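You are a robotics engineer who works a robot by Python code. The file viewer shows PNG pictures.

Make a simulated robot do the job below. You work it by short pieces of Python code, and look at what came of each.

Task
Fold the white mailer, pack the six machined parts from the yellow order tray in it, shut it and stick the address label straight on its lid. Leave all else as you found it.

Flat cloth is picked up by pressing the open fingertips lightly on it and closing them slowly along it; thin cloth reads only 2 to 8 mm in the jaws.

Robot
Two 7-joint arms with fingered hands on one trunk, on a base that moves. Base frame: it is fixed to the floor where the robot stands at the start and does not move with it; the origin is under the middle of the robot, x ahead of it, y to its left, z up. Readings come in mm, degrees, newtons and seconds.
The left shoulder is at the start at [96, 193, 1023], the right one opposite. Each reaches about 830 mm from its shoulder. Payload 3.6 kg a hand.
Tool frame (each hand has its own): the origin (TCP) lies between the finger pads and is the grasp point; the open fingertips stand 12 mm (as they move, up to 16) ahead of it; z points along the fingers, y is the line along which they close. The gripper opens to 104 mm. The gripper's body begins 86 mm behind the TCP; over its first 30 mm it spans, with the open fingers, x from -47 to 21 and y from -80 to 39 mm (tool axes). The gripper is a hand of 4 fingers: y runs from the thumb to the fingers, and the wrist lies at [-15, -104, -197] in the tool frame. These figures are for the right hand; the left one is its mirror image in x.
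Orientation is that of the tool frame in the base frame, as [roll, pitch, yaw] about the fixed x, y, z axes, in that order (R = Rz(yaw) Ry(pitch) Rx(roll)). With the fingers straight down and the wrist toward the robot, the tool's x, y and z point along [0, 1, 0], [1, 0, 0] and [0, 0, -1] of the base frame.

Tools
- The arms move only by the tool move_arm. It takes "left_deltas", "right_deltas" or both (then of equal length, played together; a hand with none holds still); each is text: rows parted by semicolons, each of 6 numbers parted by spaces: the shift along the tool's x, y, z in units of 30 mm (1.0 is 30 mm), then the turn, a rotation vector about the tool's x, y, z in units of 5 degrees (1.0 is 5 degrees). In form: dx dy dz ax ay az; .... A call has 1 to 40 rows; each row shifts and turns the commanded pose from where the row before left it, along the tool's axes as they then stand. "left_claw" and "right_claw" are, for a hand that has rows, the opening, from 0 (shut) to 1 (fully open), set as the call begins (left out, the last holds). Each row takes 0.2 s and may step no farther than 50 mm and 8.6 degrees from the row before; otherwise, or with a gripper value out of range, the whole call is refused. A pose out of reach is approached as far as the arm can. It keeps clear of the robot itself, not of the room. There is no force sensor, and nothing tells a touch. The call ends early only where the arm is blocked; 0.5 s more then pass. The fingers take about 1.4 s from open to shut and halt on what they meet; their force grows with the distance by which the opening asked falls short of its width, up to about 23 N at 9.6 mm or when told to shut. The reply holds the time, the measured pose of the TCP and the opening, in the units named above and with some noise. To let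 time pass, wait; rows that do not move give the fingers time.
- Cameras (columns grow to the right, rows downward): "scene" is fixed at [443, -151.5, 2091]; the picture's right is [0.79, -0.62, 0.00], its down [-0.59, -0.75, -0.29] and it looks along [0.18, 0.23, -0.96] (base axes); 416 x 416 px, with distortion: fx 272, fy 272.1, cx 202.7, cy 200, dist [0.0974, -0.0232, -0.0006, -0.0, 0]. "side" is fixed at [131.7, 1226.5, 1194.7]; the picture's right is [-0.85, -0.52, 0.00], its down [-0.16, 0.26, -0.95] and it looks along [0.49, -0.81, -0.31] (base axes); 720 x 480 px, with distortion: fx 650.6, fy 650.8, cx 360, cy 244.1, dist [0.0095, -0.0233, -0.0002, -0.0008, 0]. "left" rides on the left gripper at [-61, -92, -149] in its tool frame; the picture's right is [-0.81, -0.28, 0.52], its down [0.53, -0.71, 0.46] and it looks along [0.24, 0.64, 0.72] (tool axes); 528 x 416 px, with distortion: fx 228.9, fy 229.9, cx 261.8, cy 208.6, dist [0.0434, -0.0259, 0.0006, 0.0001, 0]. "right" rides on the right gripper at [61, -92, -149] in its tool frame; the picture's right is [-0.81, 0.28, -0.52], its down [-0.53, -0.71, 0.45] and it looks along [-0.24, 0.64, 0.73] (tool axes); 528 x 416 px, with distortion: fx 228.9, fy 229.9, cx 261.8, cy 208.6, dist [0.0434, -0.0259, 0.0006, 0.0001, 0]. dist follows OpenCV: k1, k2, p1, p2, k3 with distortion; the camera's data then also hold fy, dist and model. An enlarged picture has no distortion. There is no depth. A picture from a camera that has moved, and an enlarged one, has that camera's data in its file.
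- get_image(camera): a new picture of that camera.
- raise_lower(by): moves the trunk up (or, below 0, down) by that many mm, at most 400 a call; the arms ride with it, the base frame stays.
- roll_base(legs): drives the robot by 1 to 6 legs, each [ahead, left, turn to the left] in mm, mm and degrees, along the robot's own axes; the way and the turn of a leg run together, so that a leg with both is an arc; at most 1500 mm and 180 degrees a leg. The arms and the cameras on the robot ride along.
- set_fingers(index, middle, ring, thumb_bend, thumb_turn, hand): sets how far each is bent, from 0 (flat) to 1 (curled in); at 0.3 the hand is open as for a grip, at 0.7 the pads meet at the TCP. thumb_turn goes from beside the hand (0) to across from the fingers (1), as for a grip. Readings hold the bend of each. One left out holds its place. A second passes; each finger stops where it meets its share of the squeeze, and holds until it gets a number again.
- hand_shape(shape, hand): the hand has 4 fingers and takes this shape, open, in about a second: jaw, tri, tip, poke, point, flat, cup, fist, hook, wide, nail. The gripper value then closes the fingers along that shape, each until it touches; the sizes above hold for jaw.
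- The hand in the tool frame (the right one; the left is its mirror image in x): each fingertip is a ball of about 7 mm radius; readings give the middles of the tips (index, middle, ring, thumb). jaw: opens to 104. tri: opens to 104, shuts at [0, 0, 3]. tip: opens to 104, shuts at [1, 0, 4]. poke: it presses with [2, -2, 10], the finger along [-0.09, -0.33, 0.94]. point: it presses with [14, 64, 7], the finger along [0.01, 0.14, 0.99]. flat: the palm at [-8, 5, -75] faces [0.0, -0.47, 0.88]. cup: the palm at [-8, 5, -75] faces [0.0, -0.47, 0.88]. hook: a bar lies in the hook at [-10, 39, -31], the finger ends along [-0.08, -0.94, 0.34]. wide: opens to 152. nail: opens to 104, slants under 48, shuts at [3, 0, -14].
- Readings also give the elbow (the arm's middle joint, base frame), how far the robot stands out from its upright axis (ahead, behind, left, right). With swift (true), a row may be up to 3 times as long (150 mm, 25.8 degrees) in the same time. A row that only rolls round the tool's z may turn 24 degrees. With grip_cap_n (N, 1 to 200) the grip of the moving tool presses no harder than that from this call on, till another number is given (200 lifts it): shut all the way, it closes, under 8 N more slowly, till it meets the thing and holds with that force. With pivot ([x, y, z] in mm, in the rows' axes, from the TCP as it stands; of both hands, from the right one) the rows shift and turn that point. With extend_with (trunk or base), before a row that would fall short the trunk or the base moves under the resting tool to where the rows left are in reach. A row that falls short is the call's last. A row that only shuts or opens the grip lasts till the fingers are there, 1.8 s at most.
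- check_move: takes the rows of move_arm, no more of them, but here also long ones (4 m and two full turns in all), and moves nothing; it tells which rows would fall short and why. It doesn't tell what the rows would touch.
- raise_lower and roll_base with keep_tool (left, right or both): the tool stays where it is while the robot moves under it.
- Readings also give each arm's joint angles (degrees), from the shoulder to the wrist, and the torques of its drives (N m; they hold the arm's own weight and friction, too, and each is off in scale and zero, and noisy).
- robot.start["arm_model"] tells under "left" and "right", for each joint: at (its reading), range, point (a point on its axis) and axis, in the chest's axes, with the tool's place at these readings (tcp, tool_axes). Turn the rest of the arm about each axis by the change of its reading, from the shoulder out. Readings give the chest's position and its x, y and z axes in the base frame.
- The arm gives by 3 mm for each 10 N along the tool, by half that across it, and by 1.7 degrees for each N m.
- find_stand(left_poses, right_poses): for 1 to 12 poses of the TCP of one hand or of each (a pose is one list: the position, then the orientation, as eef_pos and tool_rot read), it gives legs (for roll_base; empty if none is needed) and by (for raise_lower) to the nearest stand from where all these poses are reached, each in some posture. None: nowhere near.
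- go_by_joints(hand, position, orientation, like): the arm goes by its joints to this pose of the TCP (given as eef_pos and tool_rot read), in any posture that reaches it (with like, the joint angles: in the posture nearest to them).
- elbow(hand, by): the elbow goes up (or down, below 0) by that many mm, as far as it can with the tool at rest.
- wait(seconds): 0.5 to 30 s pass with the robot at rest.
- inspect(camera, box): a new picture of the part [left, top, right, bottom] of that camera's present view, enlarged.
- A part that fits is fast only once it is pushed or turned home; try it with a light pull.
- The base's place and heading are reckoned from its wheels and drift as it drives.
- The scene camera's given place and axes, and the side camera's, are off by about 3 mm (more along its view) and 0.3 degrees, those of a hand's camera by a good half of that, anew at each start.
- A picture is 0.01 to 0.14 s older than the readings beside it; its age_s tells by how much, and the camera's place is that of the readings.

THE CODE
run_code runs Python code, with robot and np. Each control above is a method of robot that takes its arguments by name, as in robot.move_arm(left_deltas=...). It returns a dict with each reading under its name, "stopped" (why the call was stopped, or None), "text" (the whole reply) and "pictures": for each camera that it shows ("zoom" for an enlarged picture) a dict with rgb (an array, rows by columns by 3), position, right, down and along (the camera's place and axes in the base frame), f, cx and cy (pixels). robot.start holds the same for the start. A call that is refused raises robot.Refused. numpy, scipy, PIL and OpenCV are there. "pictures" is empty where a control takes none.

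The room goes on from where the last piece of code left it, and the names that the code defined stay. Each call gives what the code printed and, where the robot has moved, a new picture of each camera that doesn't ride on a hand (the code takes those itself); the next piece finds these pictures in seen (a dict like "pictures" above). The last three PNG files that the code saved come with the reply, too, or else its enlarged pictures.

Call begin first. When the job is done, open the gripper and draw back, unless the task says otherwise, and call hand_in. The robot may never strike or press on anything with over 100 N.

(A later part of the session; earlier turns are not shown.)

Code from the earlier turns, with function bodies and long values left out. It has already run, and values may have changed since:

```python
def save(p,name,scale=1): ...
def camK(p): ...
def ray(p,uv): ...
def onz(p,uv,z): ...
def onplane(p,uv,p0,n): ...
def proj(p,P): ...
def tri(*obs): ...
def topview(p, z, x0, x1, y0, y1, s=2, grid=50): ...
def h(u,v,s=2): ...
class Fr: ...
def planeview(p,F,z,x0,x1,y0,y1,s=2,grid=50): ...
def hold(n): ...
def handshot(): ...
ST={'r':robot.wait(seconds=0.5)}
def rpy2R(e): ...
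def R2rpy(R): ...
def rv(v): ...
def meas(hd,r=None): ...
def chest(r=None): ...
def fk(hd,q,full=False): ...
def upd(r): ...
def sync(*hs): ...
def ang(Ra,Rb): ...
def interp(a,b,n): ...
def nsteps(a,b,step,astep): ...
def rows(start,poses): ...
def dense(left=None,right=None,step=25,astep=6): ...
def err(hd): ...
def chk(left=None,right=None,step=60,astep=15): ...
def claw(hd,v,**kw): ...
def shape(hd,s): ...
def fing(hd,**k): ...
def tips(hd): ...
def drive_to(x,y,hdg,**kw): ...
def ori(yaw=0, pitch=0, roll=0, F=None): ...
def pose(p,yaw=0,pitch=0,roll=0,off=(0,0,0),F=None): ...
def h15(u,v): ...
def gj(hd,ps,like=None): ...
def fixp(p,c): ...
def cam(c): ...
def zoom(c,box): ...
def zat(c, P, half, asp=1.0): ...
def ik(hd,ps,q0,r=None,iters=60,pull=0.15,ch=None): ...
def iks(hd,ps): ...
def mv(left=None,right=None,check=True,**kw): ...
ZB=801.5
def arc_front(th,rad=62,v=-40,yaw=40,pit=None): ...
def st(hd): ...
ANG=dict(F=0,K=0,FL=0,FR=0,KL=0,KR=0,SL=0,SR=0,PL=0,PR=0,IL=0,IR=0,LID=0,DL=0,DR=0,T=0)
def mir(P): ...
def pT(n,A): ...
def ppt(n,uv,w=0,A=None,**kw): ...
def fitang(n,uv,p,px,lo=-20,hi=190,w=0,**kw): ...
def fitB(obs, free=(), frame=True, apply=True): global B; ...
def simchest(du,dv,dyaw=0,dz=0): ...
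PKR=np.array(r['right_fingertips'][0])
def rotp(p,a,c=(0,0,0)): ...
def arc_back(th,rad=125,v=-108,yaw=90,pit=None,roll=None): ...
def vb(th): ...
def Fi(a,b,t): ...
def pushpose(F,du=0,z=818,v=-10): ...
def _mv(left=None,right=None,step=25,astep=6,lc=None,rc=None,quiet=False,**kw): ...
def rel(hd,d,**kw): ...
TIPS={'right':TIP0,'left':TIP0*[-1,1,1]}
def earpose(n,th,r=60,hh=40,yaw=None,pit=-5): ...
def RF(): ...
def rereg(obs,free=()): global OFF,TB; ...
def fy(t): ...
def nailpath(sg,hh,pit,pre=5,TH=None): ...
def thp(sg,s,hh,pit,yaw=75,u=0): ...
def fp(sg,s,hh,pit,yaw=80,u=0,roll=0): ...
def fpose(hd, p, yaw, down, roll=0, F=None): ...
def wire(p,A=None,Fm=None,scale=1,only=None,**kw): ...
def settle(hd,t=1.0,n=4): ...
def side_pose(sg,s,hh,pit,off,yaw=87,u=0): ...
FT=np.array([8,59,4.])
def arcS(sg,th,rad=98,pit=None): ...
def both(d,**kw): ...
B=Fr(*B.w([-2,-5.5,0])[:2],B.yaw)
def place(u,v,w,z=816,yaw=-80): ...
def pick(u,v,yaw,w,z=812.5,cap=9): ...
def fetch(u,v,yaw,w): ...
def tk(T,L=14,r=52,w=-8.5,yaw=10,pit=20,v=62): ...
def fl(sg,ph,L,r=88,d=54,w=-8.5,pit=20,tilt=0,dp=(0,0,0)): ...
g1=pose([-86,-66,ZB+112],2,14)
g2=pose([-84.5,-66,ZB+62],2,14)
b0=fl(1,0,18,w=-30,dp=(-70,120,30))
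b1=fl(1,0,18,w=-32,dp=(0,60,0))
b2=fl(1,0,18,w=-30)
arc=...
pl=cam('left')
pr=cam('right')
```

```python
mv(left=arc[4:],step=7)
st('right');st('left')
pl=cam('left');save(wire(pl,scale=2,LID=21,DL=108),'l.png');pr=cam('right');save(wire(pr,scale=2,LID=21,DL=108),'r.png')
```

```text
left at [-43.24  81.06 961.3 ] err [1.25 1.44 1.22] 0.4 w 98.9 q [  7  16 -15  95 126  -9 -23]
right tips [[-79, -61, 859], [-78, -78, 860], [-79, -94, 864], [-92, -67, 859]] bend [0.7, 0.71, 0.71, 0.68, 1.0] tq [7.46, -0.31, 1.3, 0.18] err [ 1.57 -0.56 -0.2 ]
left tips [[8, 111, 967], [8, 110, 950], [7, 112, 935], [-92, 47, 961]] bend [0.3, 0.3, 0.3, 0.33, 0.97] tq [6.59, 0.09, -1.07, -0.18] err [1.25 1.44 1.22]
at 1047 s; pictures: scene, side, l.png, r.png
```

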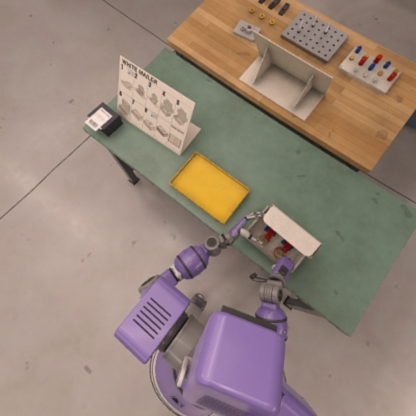

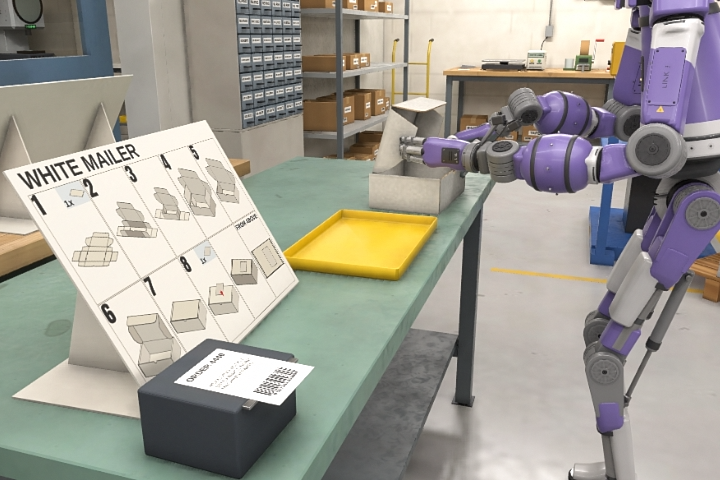

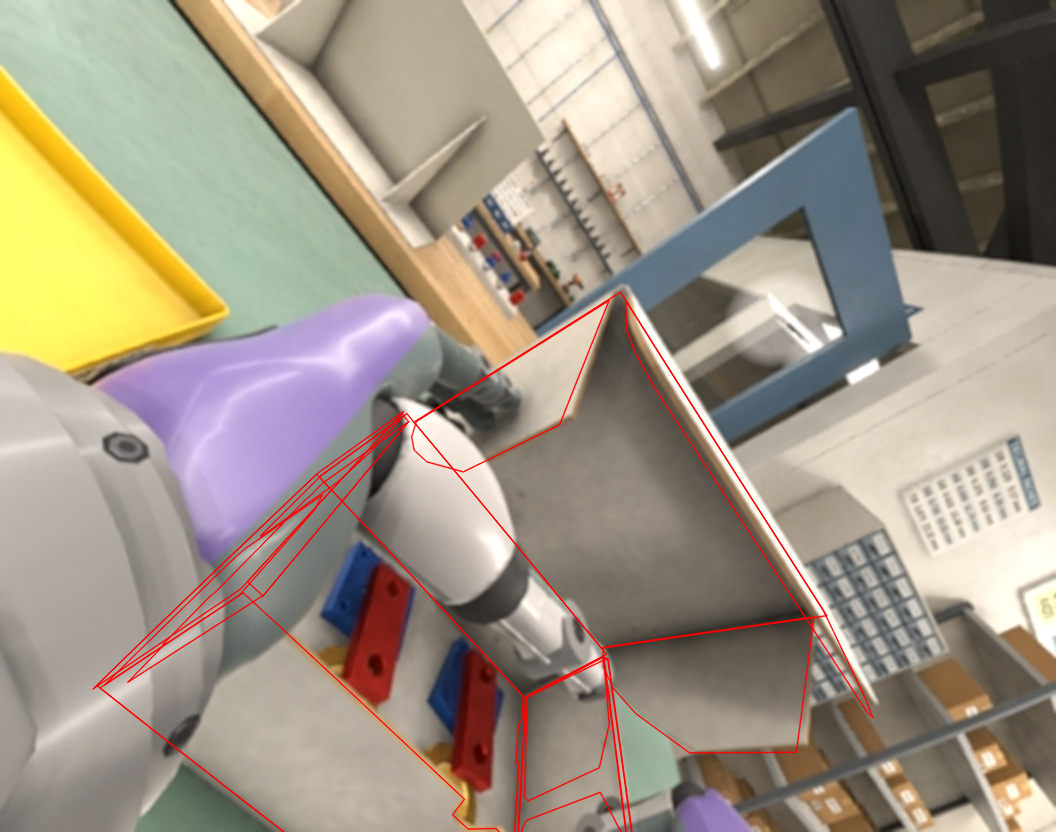

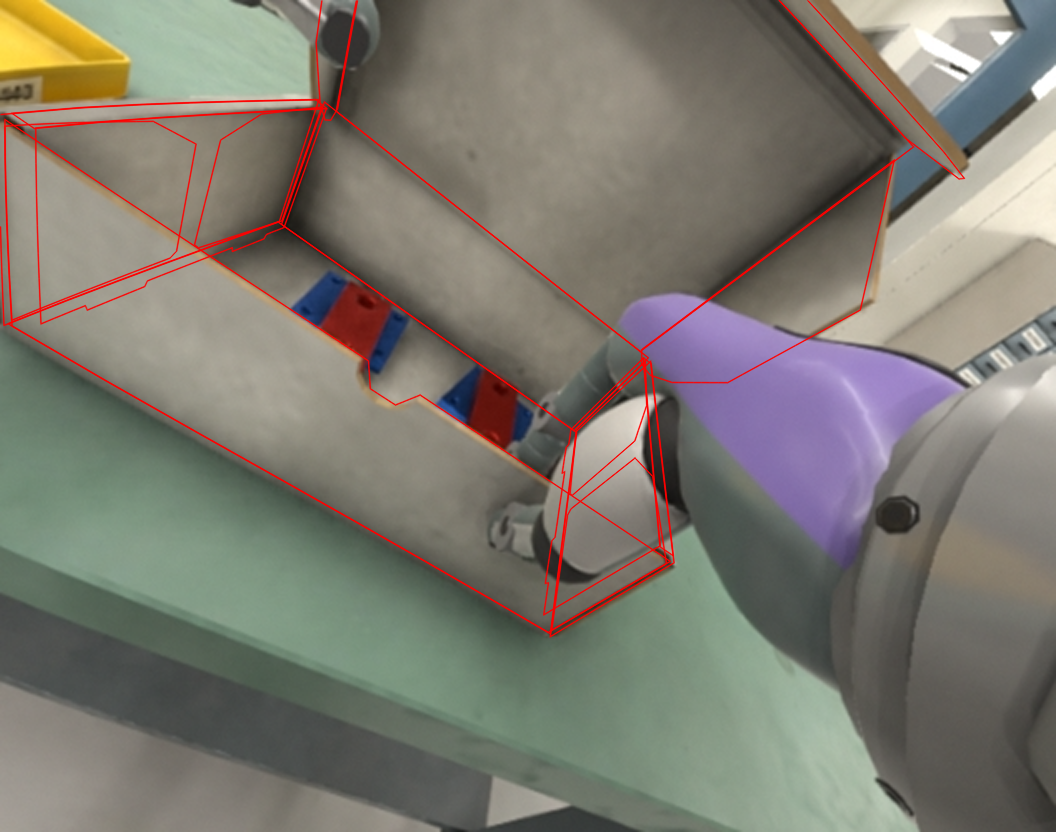

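```python
mv(left=[fl(1,110,20.5,pit=34)],step=4)
mv(left=[fl(1,90,20,pit=28),fl(1,70,19,pit=25,w=-18)],step=7)
mv(left=[fl(1,70,19,pit=35,w=-18,dp=(-100,50,20))],step=15)
ANG.update(DL=83,LID=19)
pl=cam('left');save(wire(pl,scale=2),'l.png');pr=cam('right');save(wire(pr,scale=2),'r.png')
z=zat('left',(50,120,920),50,1.3);save(wire(z,scale=2,only=['DL','PL','LID']),'z.png')
```

```text
left at [-42.04  77.4  960.8 ] err [ 1.04  0.56 -0.08] 0.0 w 98.5 q [  7  15 -15  95 126  -8 -23]
left at [-35.49 131.07 964.8 ] err [ 1.18 -0.01 -0.77] 0.2 w 98.3 q [ 12  25 -14  88 132 -21 -19]
left at [-130.15  171.32  985.5 ] err [ 1.98 -0.49 -0.07] 0.4 w 98.3 q [-12  25   0 110 131 -14 -20]
at 1052 s; pictures: scene, side, l.png, r.png, z.png
```

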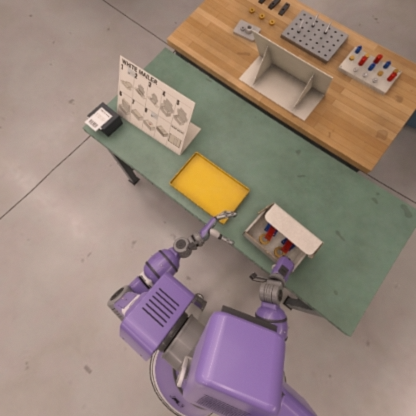

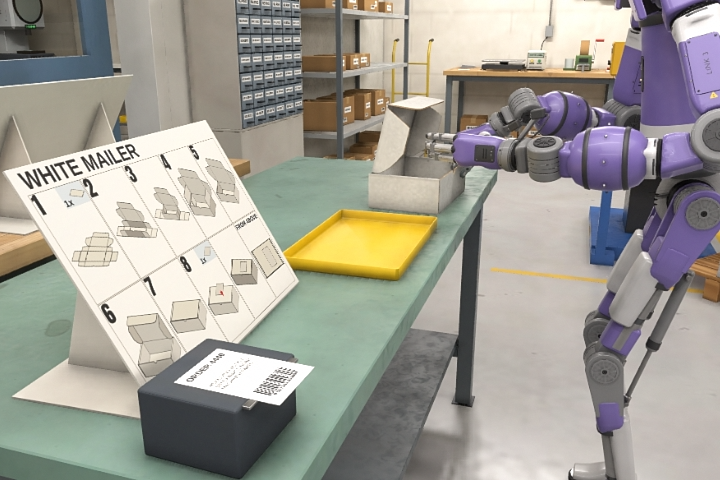

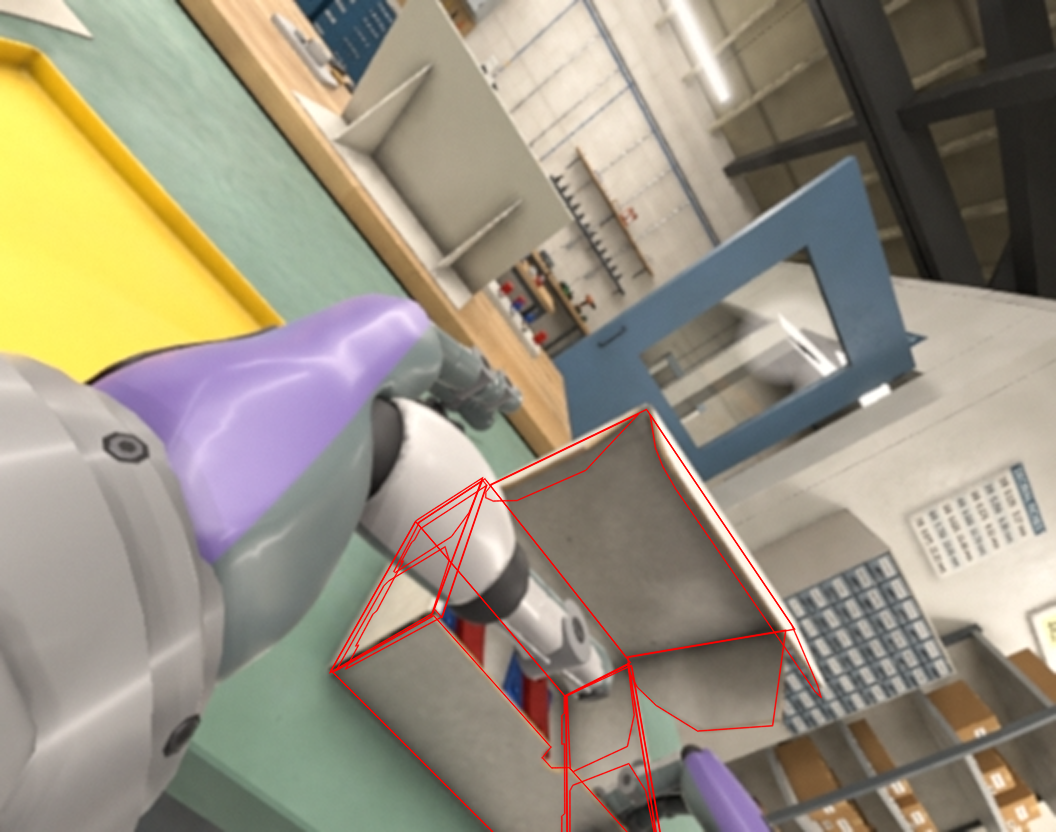

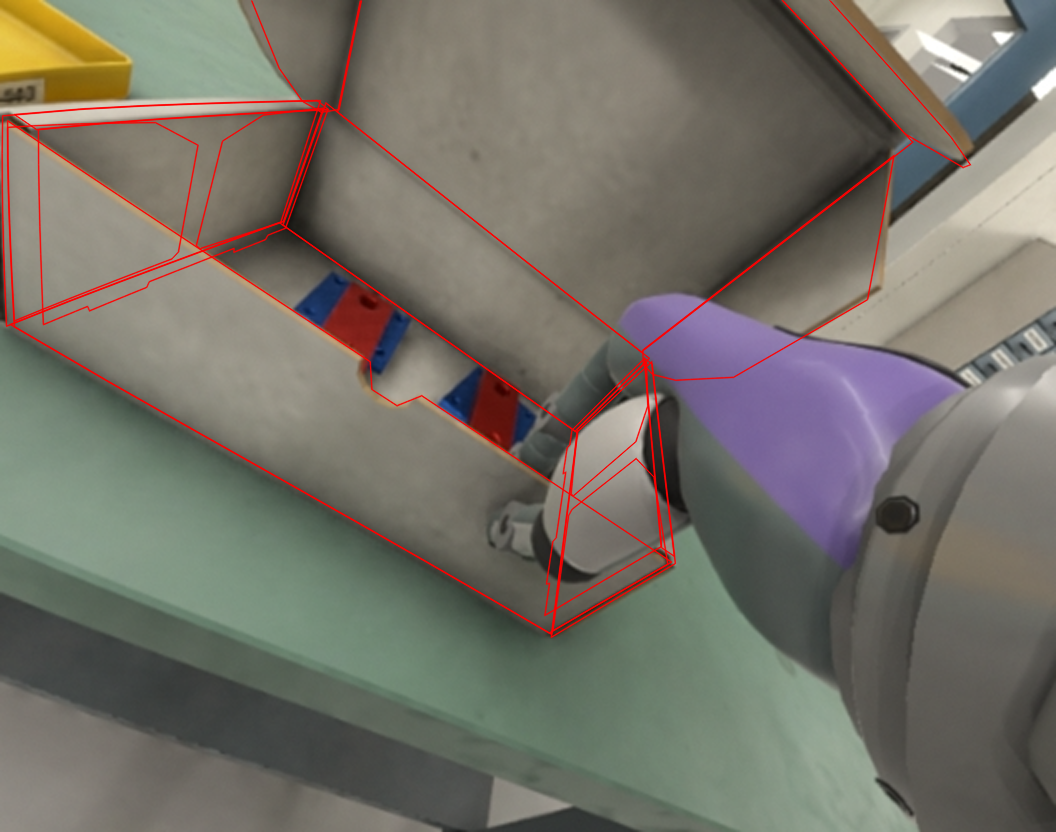

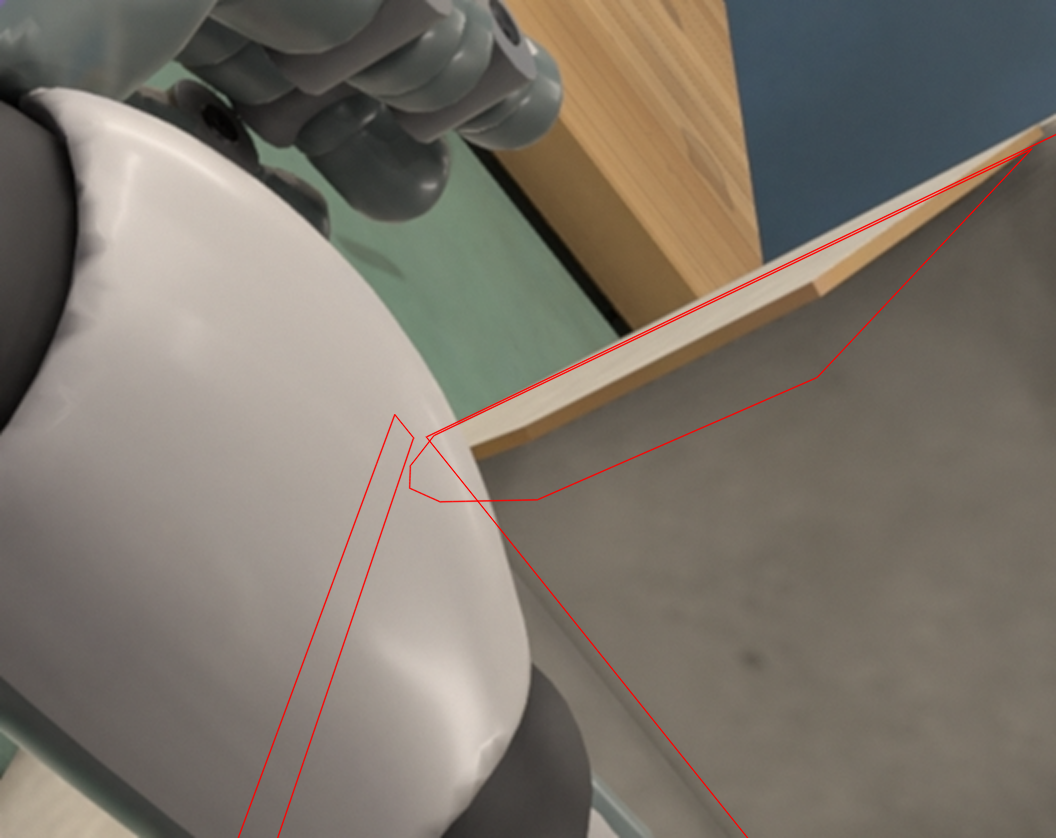

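```python
s=fitB([(z,2,'DL',(298,189),0,(818,290)),(z,2,'DL',(238,189),0,(527,435))],free=('DL',),frame=False,apply=False)
mv(left=[fl(1,66,19,pit=25,w=-18)],step=15)
mv(left=[fl(1,80,19,pit=25),fl(1,95,20,pit=28),fl(1,110,20,pit=34),fl(1,121,19.5,pit=40)],step=7)
st('left')
pl=cam('left');save(wire(pl,scale=2,DL=119,LID=19),'l0.png')
mv(left=[fl(1,100,19,pit=30),fl(1,75,19,pit=25,w=-18)],step=7)
mv(left=[fl(1,70,19,pit=35,w=-18,dp=(-100,50,20))],step=15)
z=zat('left',(50,120,920),50,1.3);save(wire(z,scale=2,only=['DL','PL','LID']),'z.png')
```

```text
shift [-0. -0.  0.] yaw 9.72 {'DL': 73.8} res [7.19 4.39]
left at [-33.48 133.36 966.3 ] err [ 0.73 -0.74 -0.02] 0.2 w 98.3 q [ 13  25 -13  87 132 -22 -18]
left at [-34.69  62.85 963.1 ] err [ 0.99  1.24 -0.04] 0.2 w 98.6 q [  6   7 -14  96 122  -3 -26]
left tips [[13, 99, 969], [13, 98, 951], [11, 99, 937], [-79, 23, 963]] bend [0.3, 0.3, 0.3, 0.33, 0.97] tq [6.49, -0.05, -0.99, -0.17] err [ 0.99  1.24 -0.04]
left at [-37.55 127.36 964.9 ] err [1.91 0.31 0.18] 0.3 w 98.6 q [ 12  25 -14  89 132 -21 -19]
left at [-130.61  171.61  985.7 ] err [ 1.52 -0.21  0.13] 0.3 w 98.6 q [-12  24   0 110 131 -15 -20]
at 1061 s; pictures: scene, side, l0.png, z.png
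```

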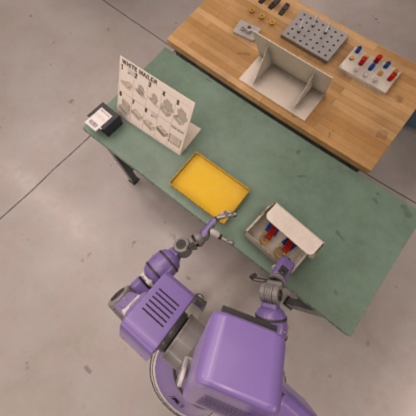

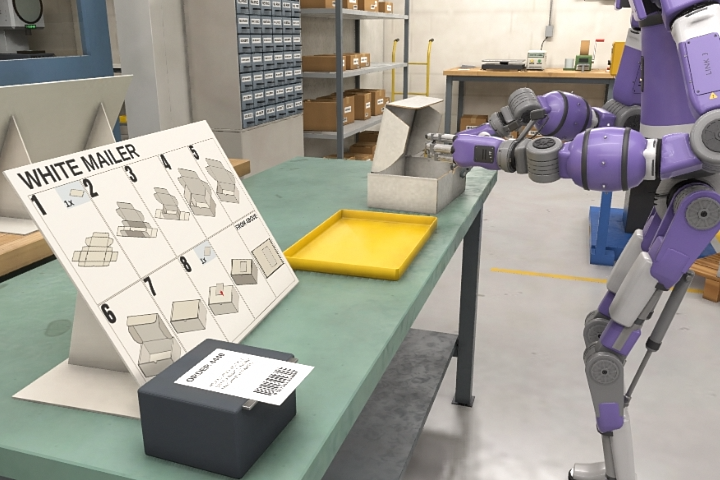

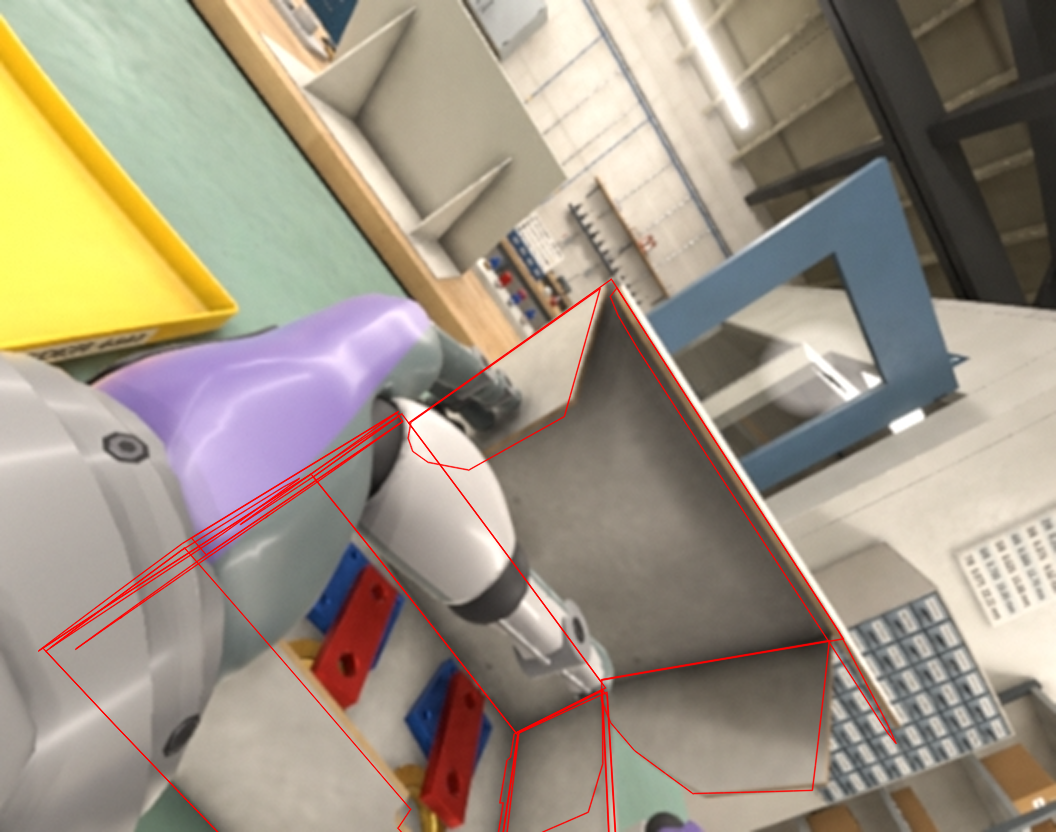

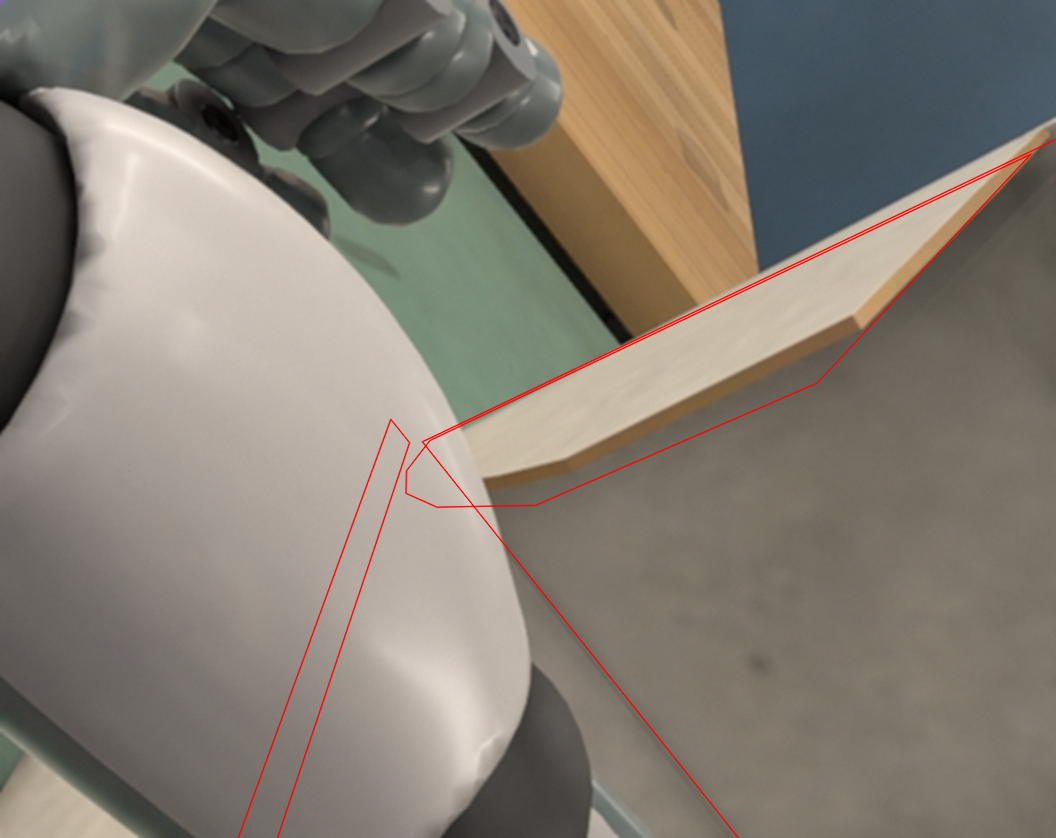

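```python
claw('right',0.42,grip_cap_n=200)
mv(right=[pose([-86,-66,ZB+112],2,14),pose([-110,-150,1010],20,15)],left=[pose([-120,190,1010],-30,25,-30),pose([-110,150,1010],-20,15)],step=15)
claw('right',1.0)
pl=cam('left');save(wire(pl,scale=2),'l.png');pr=cam('right');save(wire(pr,scale=2),'r.png')
zl=zat('left',(40,120,920),50,1.3);save(wire(zl,scale=2,only=['DL','PL','LID']),'z.png')
```

```text
right width 42.9 [0.53, 0.53, 0.53, 0.53, 1.0]
left at [-107.63  150.02 1010.3 ] err [2.37 0.02 0.3 ] 0.3 w 98.6 q [ 31  55 -34 131  32 -58  34]
right at [-108.99 -151.18 1010.3 ] err [ 1.01 -1.18  0.3 ] 0.3 w 42.9 q [ 16  36 -18 138  20 -75  25]
right width 98.7 [0.3, 0.3, 0.3, 0.33, 0.98]
at 1073 s; pictures: scene, side, l.png, r.png, z.png
```

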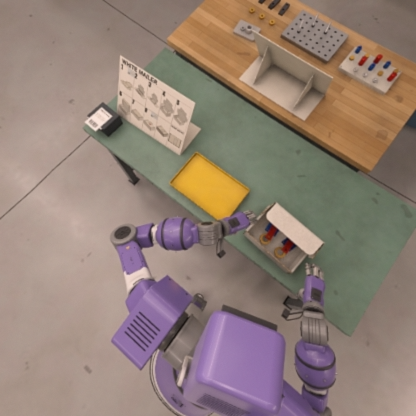

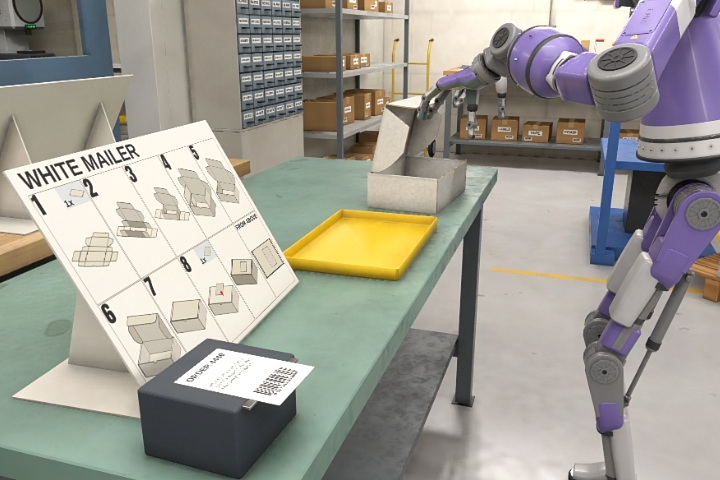

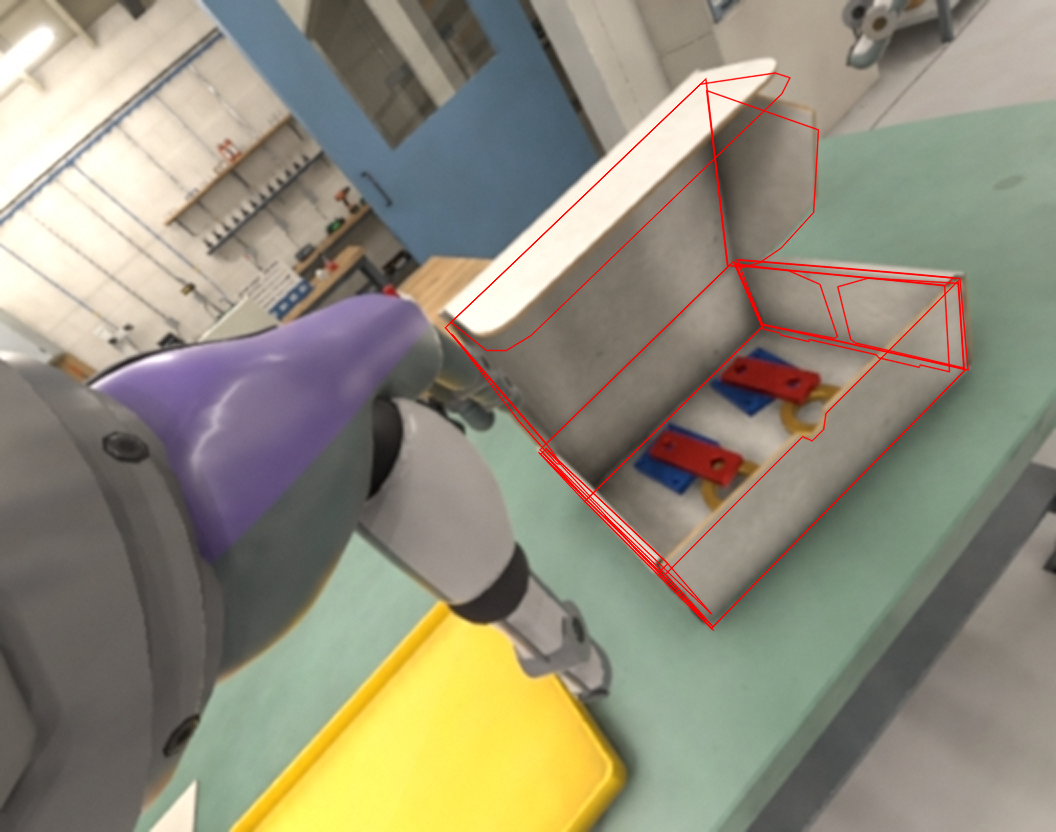

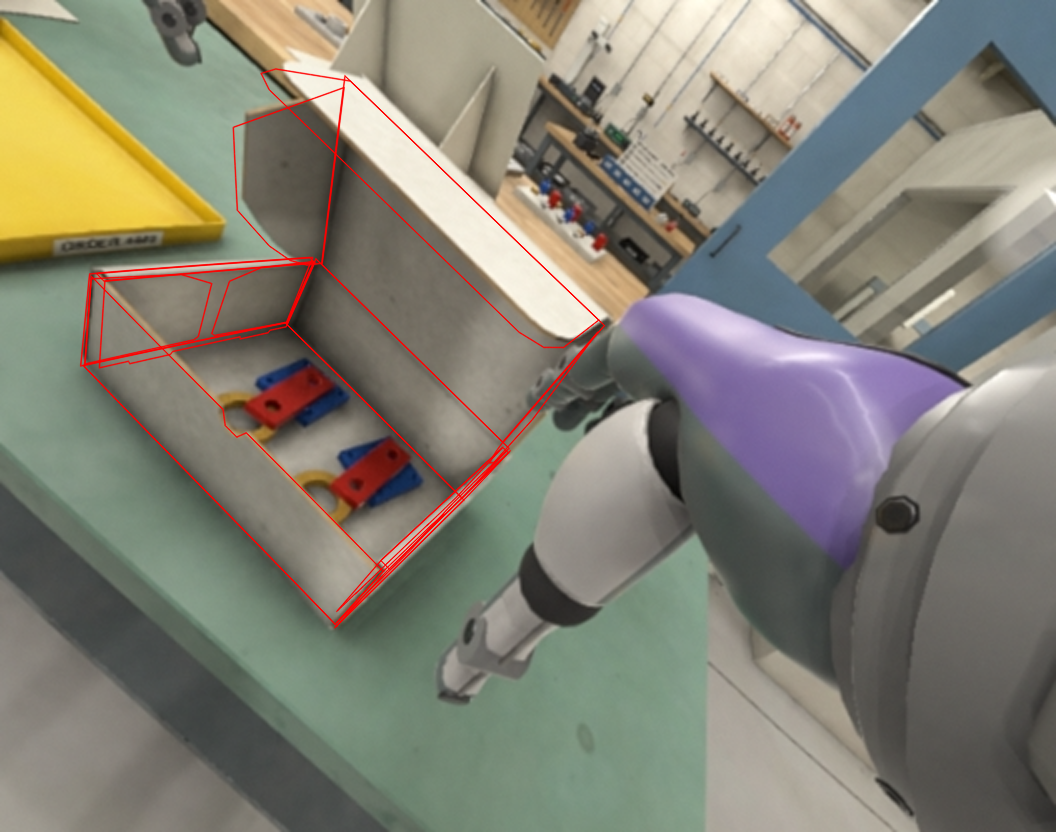

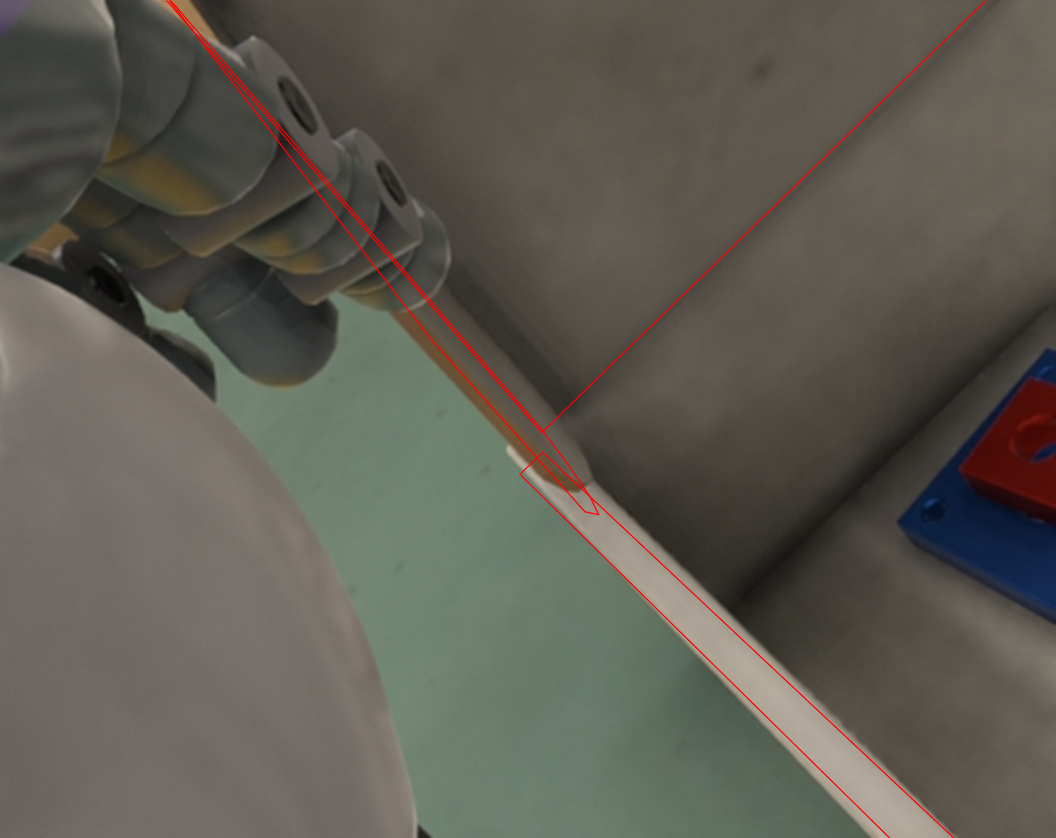

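```python
obs=[(pl,2,'F',(-165,126),0,(660,566)),(pl,2,'base',(-84,127.5),0,(711,625)),(pl,2,'base',(-84,-127.5),0,(968,366)),(pl,2,'F',(-165,-126),0,(959,279)),(pl,2,'DR',(298,-189),0,(812,112)),(pl,2,'LID',(330,117.5),0,(443,314)),(pl,2,'LID',(330,-117.5),0,(699,73)),(pl,2,'T',(399,-106),0,(773,62)),(pl,2,'T',(399,106),0,(486,332)),
(pr,2,'F',(-165,126),0,(97,275)),(pr,2,'F',(-165,-126),0,(383,569)),(pr,2,'base',(-84,-127.5),0,(336,625)),(pr,2,'base',(-84,127.5),0,(85,364)),(pr,2,'DL',(298,189),0,(246,114)),(pr,2,'LID',(330,-117.5),0,(609,319)),(pr,2,'T',(399,106),0,(285,65)),(pr,2,'T',(399,-106),0,(560,336)),(zl,2,'DL',(238,189),0,(560,483))]
s=fitB(obs,free=('LID','T','DL','DR'))
print(ST['r']['robot x, y, heading'],B.l(np.r_[ST['r']['robot x, y, heading'][:2],0]),B.l(ST['r']['chest position']),ST['r']['trunk travel left (down, up)'],ST['r']['stands out'])
def pk(L,T,r=47,w=-8.5,pit=None,yaw=20,v=0):
    if pit is None: pit=min(60,22+0.75*(L+T-96))
    return pose(ppt('T',(330+r,v),w,LID=L,T=T),yaw,pit,off=PKR)
for a in [pk(15,81),pk(35,88),pk(55,92),pk(70,104)]:
    print(B.l(a[0]));iks('right',a)
for yw,pt in ((-30,0),(-50,5),(-87,10)):
    a=pose([96,0,ZB+60],yw,pt,off=FT);print(yw,B.l(a[0]));iks('left',a)
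```

```text
shift [ 1.05 -1.69  0.  ] yaw 9.02 {'LID': 15.6, 'T': 78.8, 'DL': 80.9, 'DR': 77.0} res [2.75 1.39 1.88 0.49 1.12 3.41 1.93 0.49 2.33 0.72 1.71 1.1  1.5  2.45 3.04 0.53 1.48 1.99]
[326.7, -332.6, 13.7] [-523.28  -35.59    0.  ] [-525.07  -37.93 1299.5 ] [-517.0, 19.0] [502.0, 260.0, 516.0, 441.0]
[   1.54   -2.47 1051.41]
   [ 58  27 -57 113  11 -72  51] margin 31 elbow [-260. -329. 1106.]
   [  89   34  -94  113 -163   65  -98] margin 1 elbow [-210. -356. 1234.]
[ -48.94   -2.79 1006.25]
   [ 23  22 -44 119 -28 -48  50] margin 25 elbow [-402. -318. 1008.]
[-80.35  -2.97 949.79]
   [ 19  26 -57 104 -85 -43 105] margin 40 elbow [-429. -339. 1009.]
   [ -5  -5 -18 104  -3   8  -6] margin 18 elbow [-552. -200.  990.]
[-82.47  -2.97 900.79]
   [ 23  26 -66  93 -91 -50 117] margin 49 elbow [-409. -335. 1012.]
   [ -1   2 -24  93  25  19 -29] margin 25 elbow [-531. -230.  985.]
-30 [ 40.9   22.57 865.5 ]
   [ 60  15 -60  65  43 -49   7] margin 38 elbow [-289.  235. 1102.]
   [  86   18 -110   65 -115   27 -148] margin 24 elbow [-237.  249. 1203.]
-50 [ 51.87  40.15 860.34]
   [ 59  13 -49  52  67 -48 -40] margin 36 elbow [-286.  227. 1102.]
-87 [ 84.93  58.3  855.19]
at 1073 s; pictures: none, as the robot has not moved
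```

```python
ANG.update(DR=80)
mv(left=pose([-110,230,1030],-35,10),right=pose([-130,-230,1020],35,20))
shape('right','point');fing('right',index=0.0)
fing('left',thumb_turn=0.0,thumb_bend=0.15,index=0.25,middle=0.25,ring=0.25)
settle('right');settle('left')
def pk(L,T,r=None,w=-8.5,dn=None,yaw=20,v=0,dp=(0,0,0)):
    a=(L+T-95)/80
    if dn is None: dn=48-30*a
    if r is None: r=48-5*a
    return fpose('right',ppt('T',(330+r,v),w,LID=L,T=T)+np.array(dp,float),yaw,dn)
seq=[(15.6,79),(20,85),(28,88),(40,91),(52,93),(56,100),(60,106),(64,106),(72,105)]
print(chk(right=[pk(15.6,79,dp=(-90,-130,50),yaw=35),pk(15.6,79,w=-30)]+[pk(*s) for s in seq]))
for s in (seq[0],seq[4],seq[-1]): iks('right',pk(*s));print()
save(cam('left'),'l.png',1.5)
```

```text
left at [-108.08  230.08 1029.1 ] err [ 1.92  0.08 -0.9 ] 0.2 w 98.6 q [ 39  71 -35 117  75 -46  -4]
right at [-129.76 -229.71 1021.2 ] err [0.24 0.29 1.2 ] 0.4 w 98.7 q [ -9  60   8 134  54 -42   7]
[0.09, 1.0, 1.0, 0.99, 0.87] [[9.8, 86.0, -12.9], [-10.3, -6.9, -57.0], [-24.9, -9.4, -61.6], [17.1, 31.3, -26.7]]
[0.26, 0.25, 0.25, 0.09, 0.73] [[-7.4, 63.7, -0.2], [11.4, 67.5, 3.0], [27.7, 66.5, -2.1], [-39.4, -73.6, -9.8]]
right [0.0, 1.0, 1.0, 0.99, 0.87] [[11.2, 96.4, -23.6], [-10.3, -6.9, -57.0], [-24.9, -9.4, -61.6], [17.1, 31.3, -26.7]]
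left [0.26, 0.25, 0.25, 0.16, 0.04] [[-7.4, 63.7, -0.2], [11.4, 67.5, 3.0], [27.7, 66.5, -2.1], [-108.2, -39.0, -86.2]]
every row is in reach
right fingertips at the last pose, as now bent (base frame): [[760.0, -228.0, 894.0], [676.0, -299.0, 894.0], [679.0, -314.0, 898.0], [702.0, -253.0, 877.0]]
   [ 90  35 -83 113  61 -83  62] margin 31 elbow [-209. -360. 1245.]
   [ 104   35  -98  113 -114   73 -112] margin 31 elbow [-204. -359. 1299.]

   [ 29  31 -53 128   2 -81  47] margin 16 elbow [-378. -357. 1031.]

   [ 10  26 -47 115 -21 -52  48] margin 29 elbow [-468. -345. 1005.]
at 1083 s; pictures: scene, side, l.png
```

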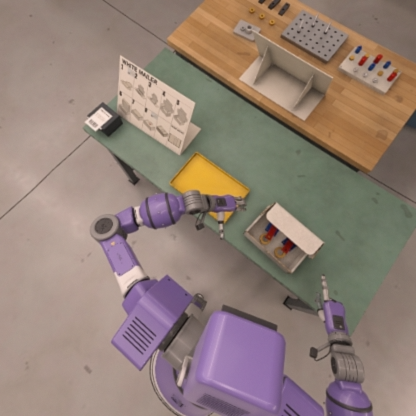

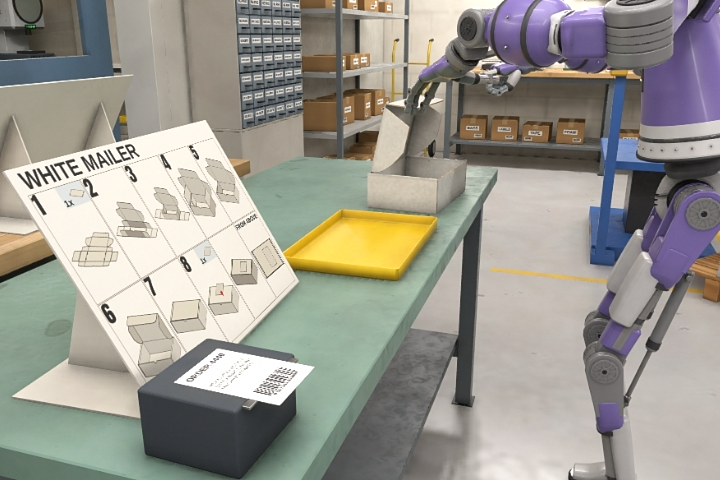

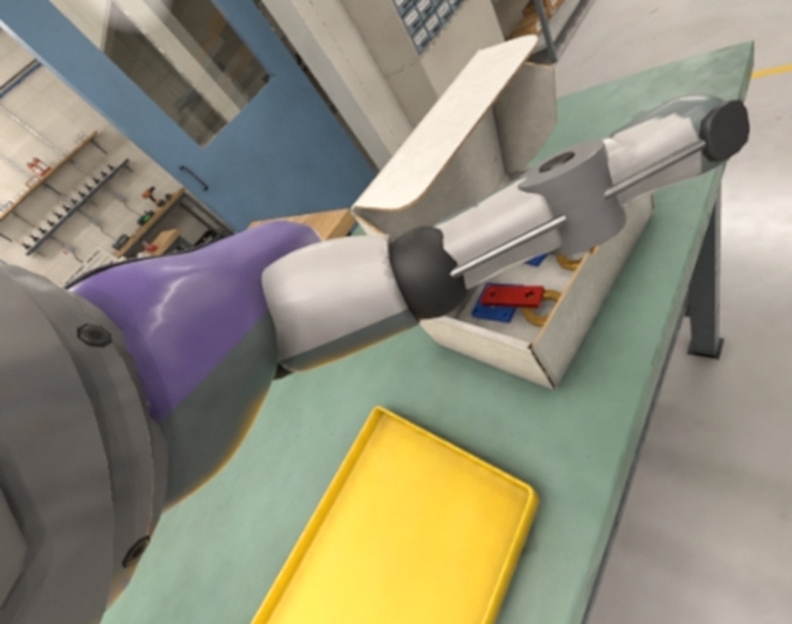

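```python
fing('left',thumb_turn=0.0,thumb_bend=0.8);settle('left')
settle('right');print(TIPS)
mv(right=[pk(15.6,79,dp=(-90,-130,50),yaw=35),pk(15.6,79,w=-30)])
st('right');st('left')
pl=cam('left');save(wire(pl,scale=2),'l.png');pr=cam('right');save(wire(pr,scale=2),'r.png')
```

```text
[0.26, 0.25, 0.25, 0.83, 0.17] [[-7.4, 63.7, -0.2], [11.4, 67.5, 3.0], [27.7, 66.5, -2.1], [-83.5, 24.0, -57.0]]
left [0.26, 0.25, 0.25, 0.85, 0.3] [[-7.4, 63.7, -0.2], [11.4, 67.5, 3.0], [27.7, 66.5, -2.1], [-77.6, 20.1, -45.4]]
right [0.0, 1.0, 1.0, 0.99, 0.87] [[11.2, 96.4, -23.6], [-10.3, -6.9, -57.0], [-24.9, -9.4, -61.6], [17.1, 31.3, -26.7]]
{'right': array([ 11.9,  98.2, -26.7]), 'left': array([-11.9,  98.2, -26.7])}
right at [ -92.14  -45.73 1067.5 ] err [0.4  0.23 0.52] 0.4 w 50.9 q [  71   27  -55  113   50 -103   50]
right tips [[-3, -1, 1068], [-82, -53, 1125], [-79, -67, 1130], [-64, -17, 1086]] bend [0.0, 1.0, 1.0, 0.99, 0.87] tq [3.06, -0.52, 0.53, 0.07] err [0.4  0.23 0.52]
left tips [[-61, 188, 1040], [-47, 201, 1038], [-39, 215, 1043], [-141, 158, 1082]] bend [0.26, 0.25, 0.25, 0.88, 0.19] tq [1.97, 0.28, 0.9, -0.06] err [ 1.55 -0.37 -0.8 ]
at 1094 s; pictures: scene, side, l.png, r.png
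```

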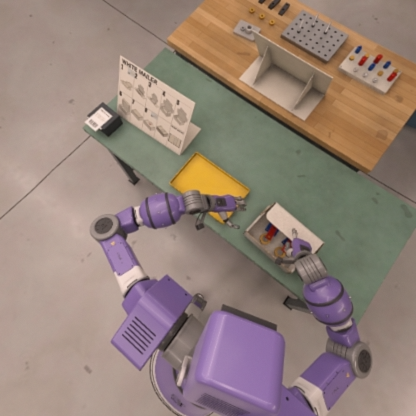

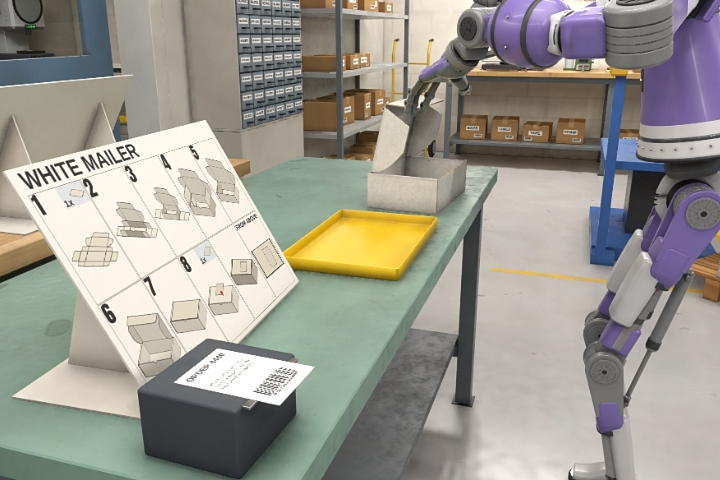

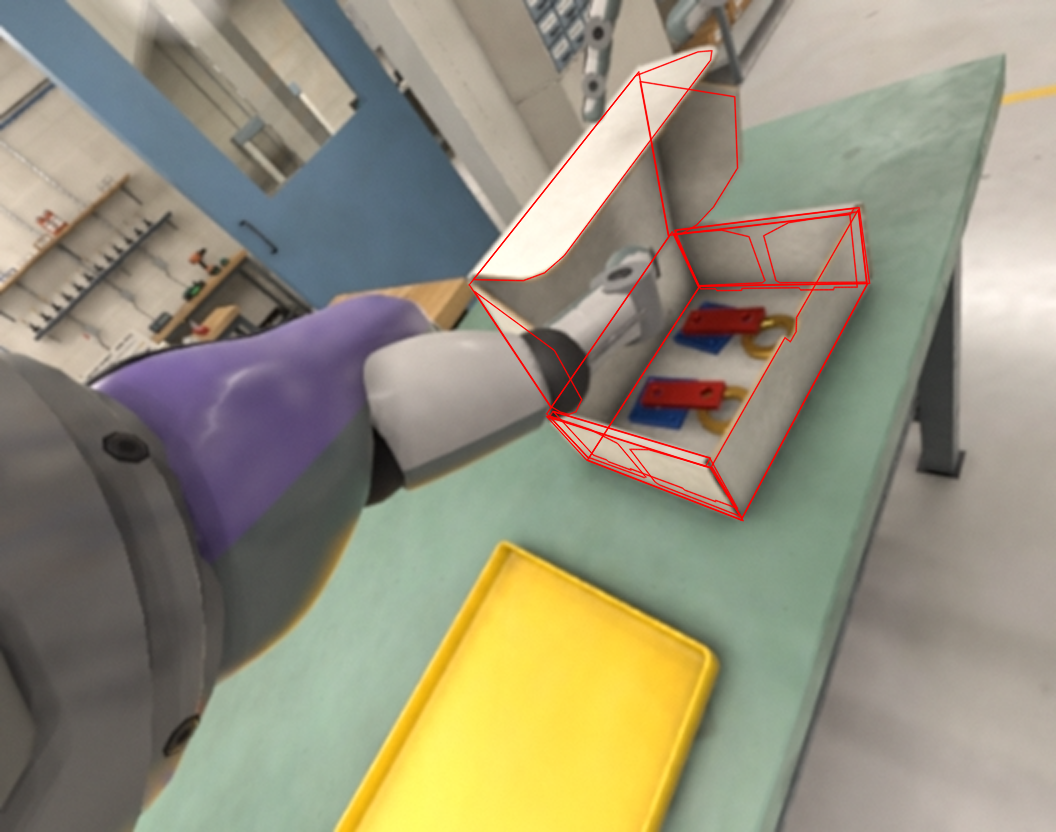

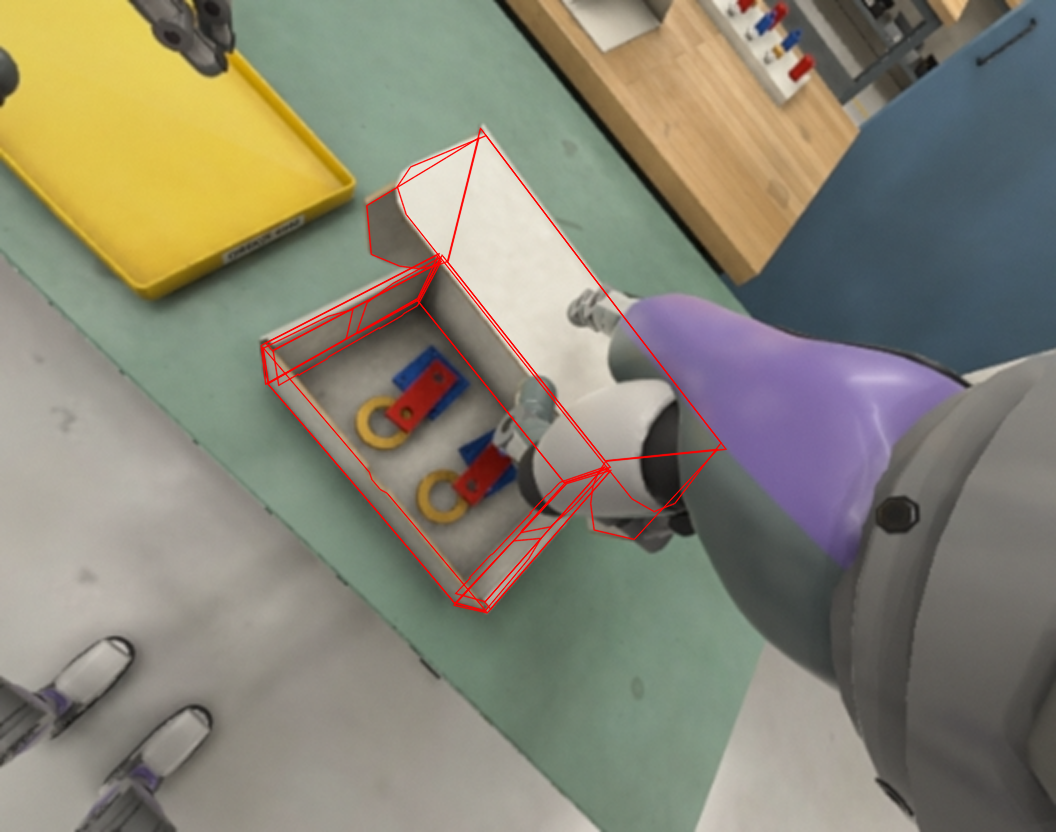

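```python
fing('left',thumb_turn=1.0,thumb_bend=0.3,index=0.3,middle=0.3,ring=0.3)
mv(left=pose([-90,215,1000],-40,15))
mv(right=[pk(*s) for s in seq[:4]],step=6)
st('right')
pl=cam('left');save(wire(pl,scale=2,LID=40,T=91),'l.png');pr=cam('right');save(wire(pr,scale=2,LID=40,T=91),'r.png')
p=zat('side',(0,0,930),70,1.3); save(p,'s.png',1)
```

```text
[0.33, 0.3, 0.3, 0.34, 0.39] [[-6.2, 54.1, 4.4], [11.0, 59.1, 4.6], [26.8, 60.6, -0.1], [-78.0, -51.1, -26.4]]
left at [ -88.57  214.53 1000.4 ] err [ 1.43 -0.47  0.4 ] 0.2 w 104.7 q [ 37  65 -36 111  80 -40 -18]
right at [-142.3   -45.36  964.3 ] err [ 0.7  -0.67  1.36] 0.2 w 50.9 q [ 52  36 -66 128  21 -87  60]
right tips [[-56, -2, 990], [-146, -57, 1021], [-143, -72, 1026], [-119, -19, 991]] bend [0.0, 1.0, 1.0, 0.99, 0.87] tq [4.34, -0.6, 0.5, 0.03] err [ 0.7  -0.67  1.36]
at 1101 s; pictures: scene, side, l.png, r.png, s.png
```

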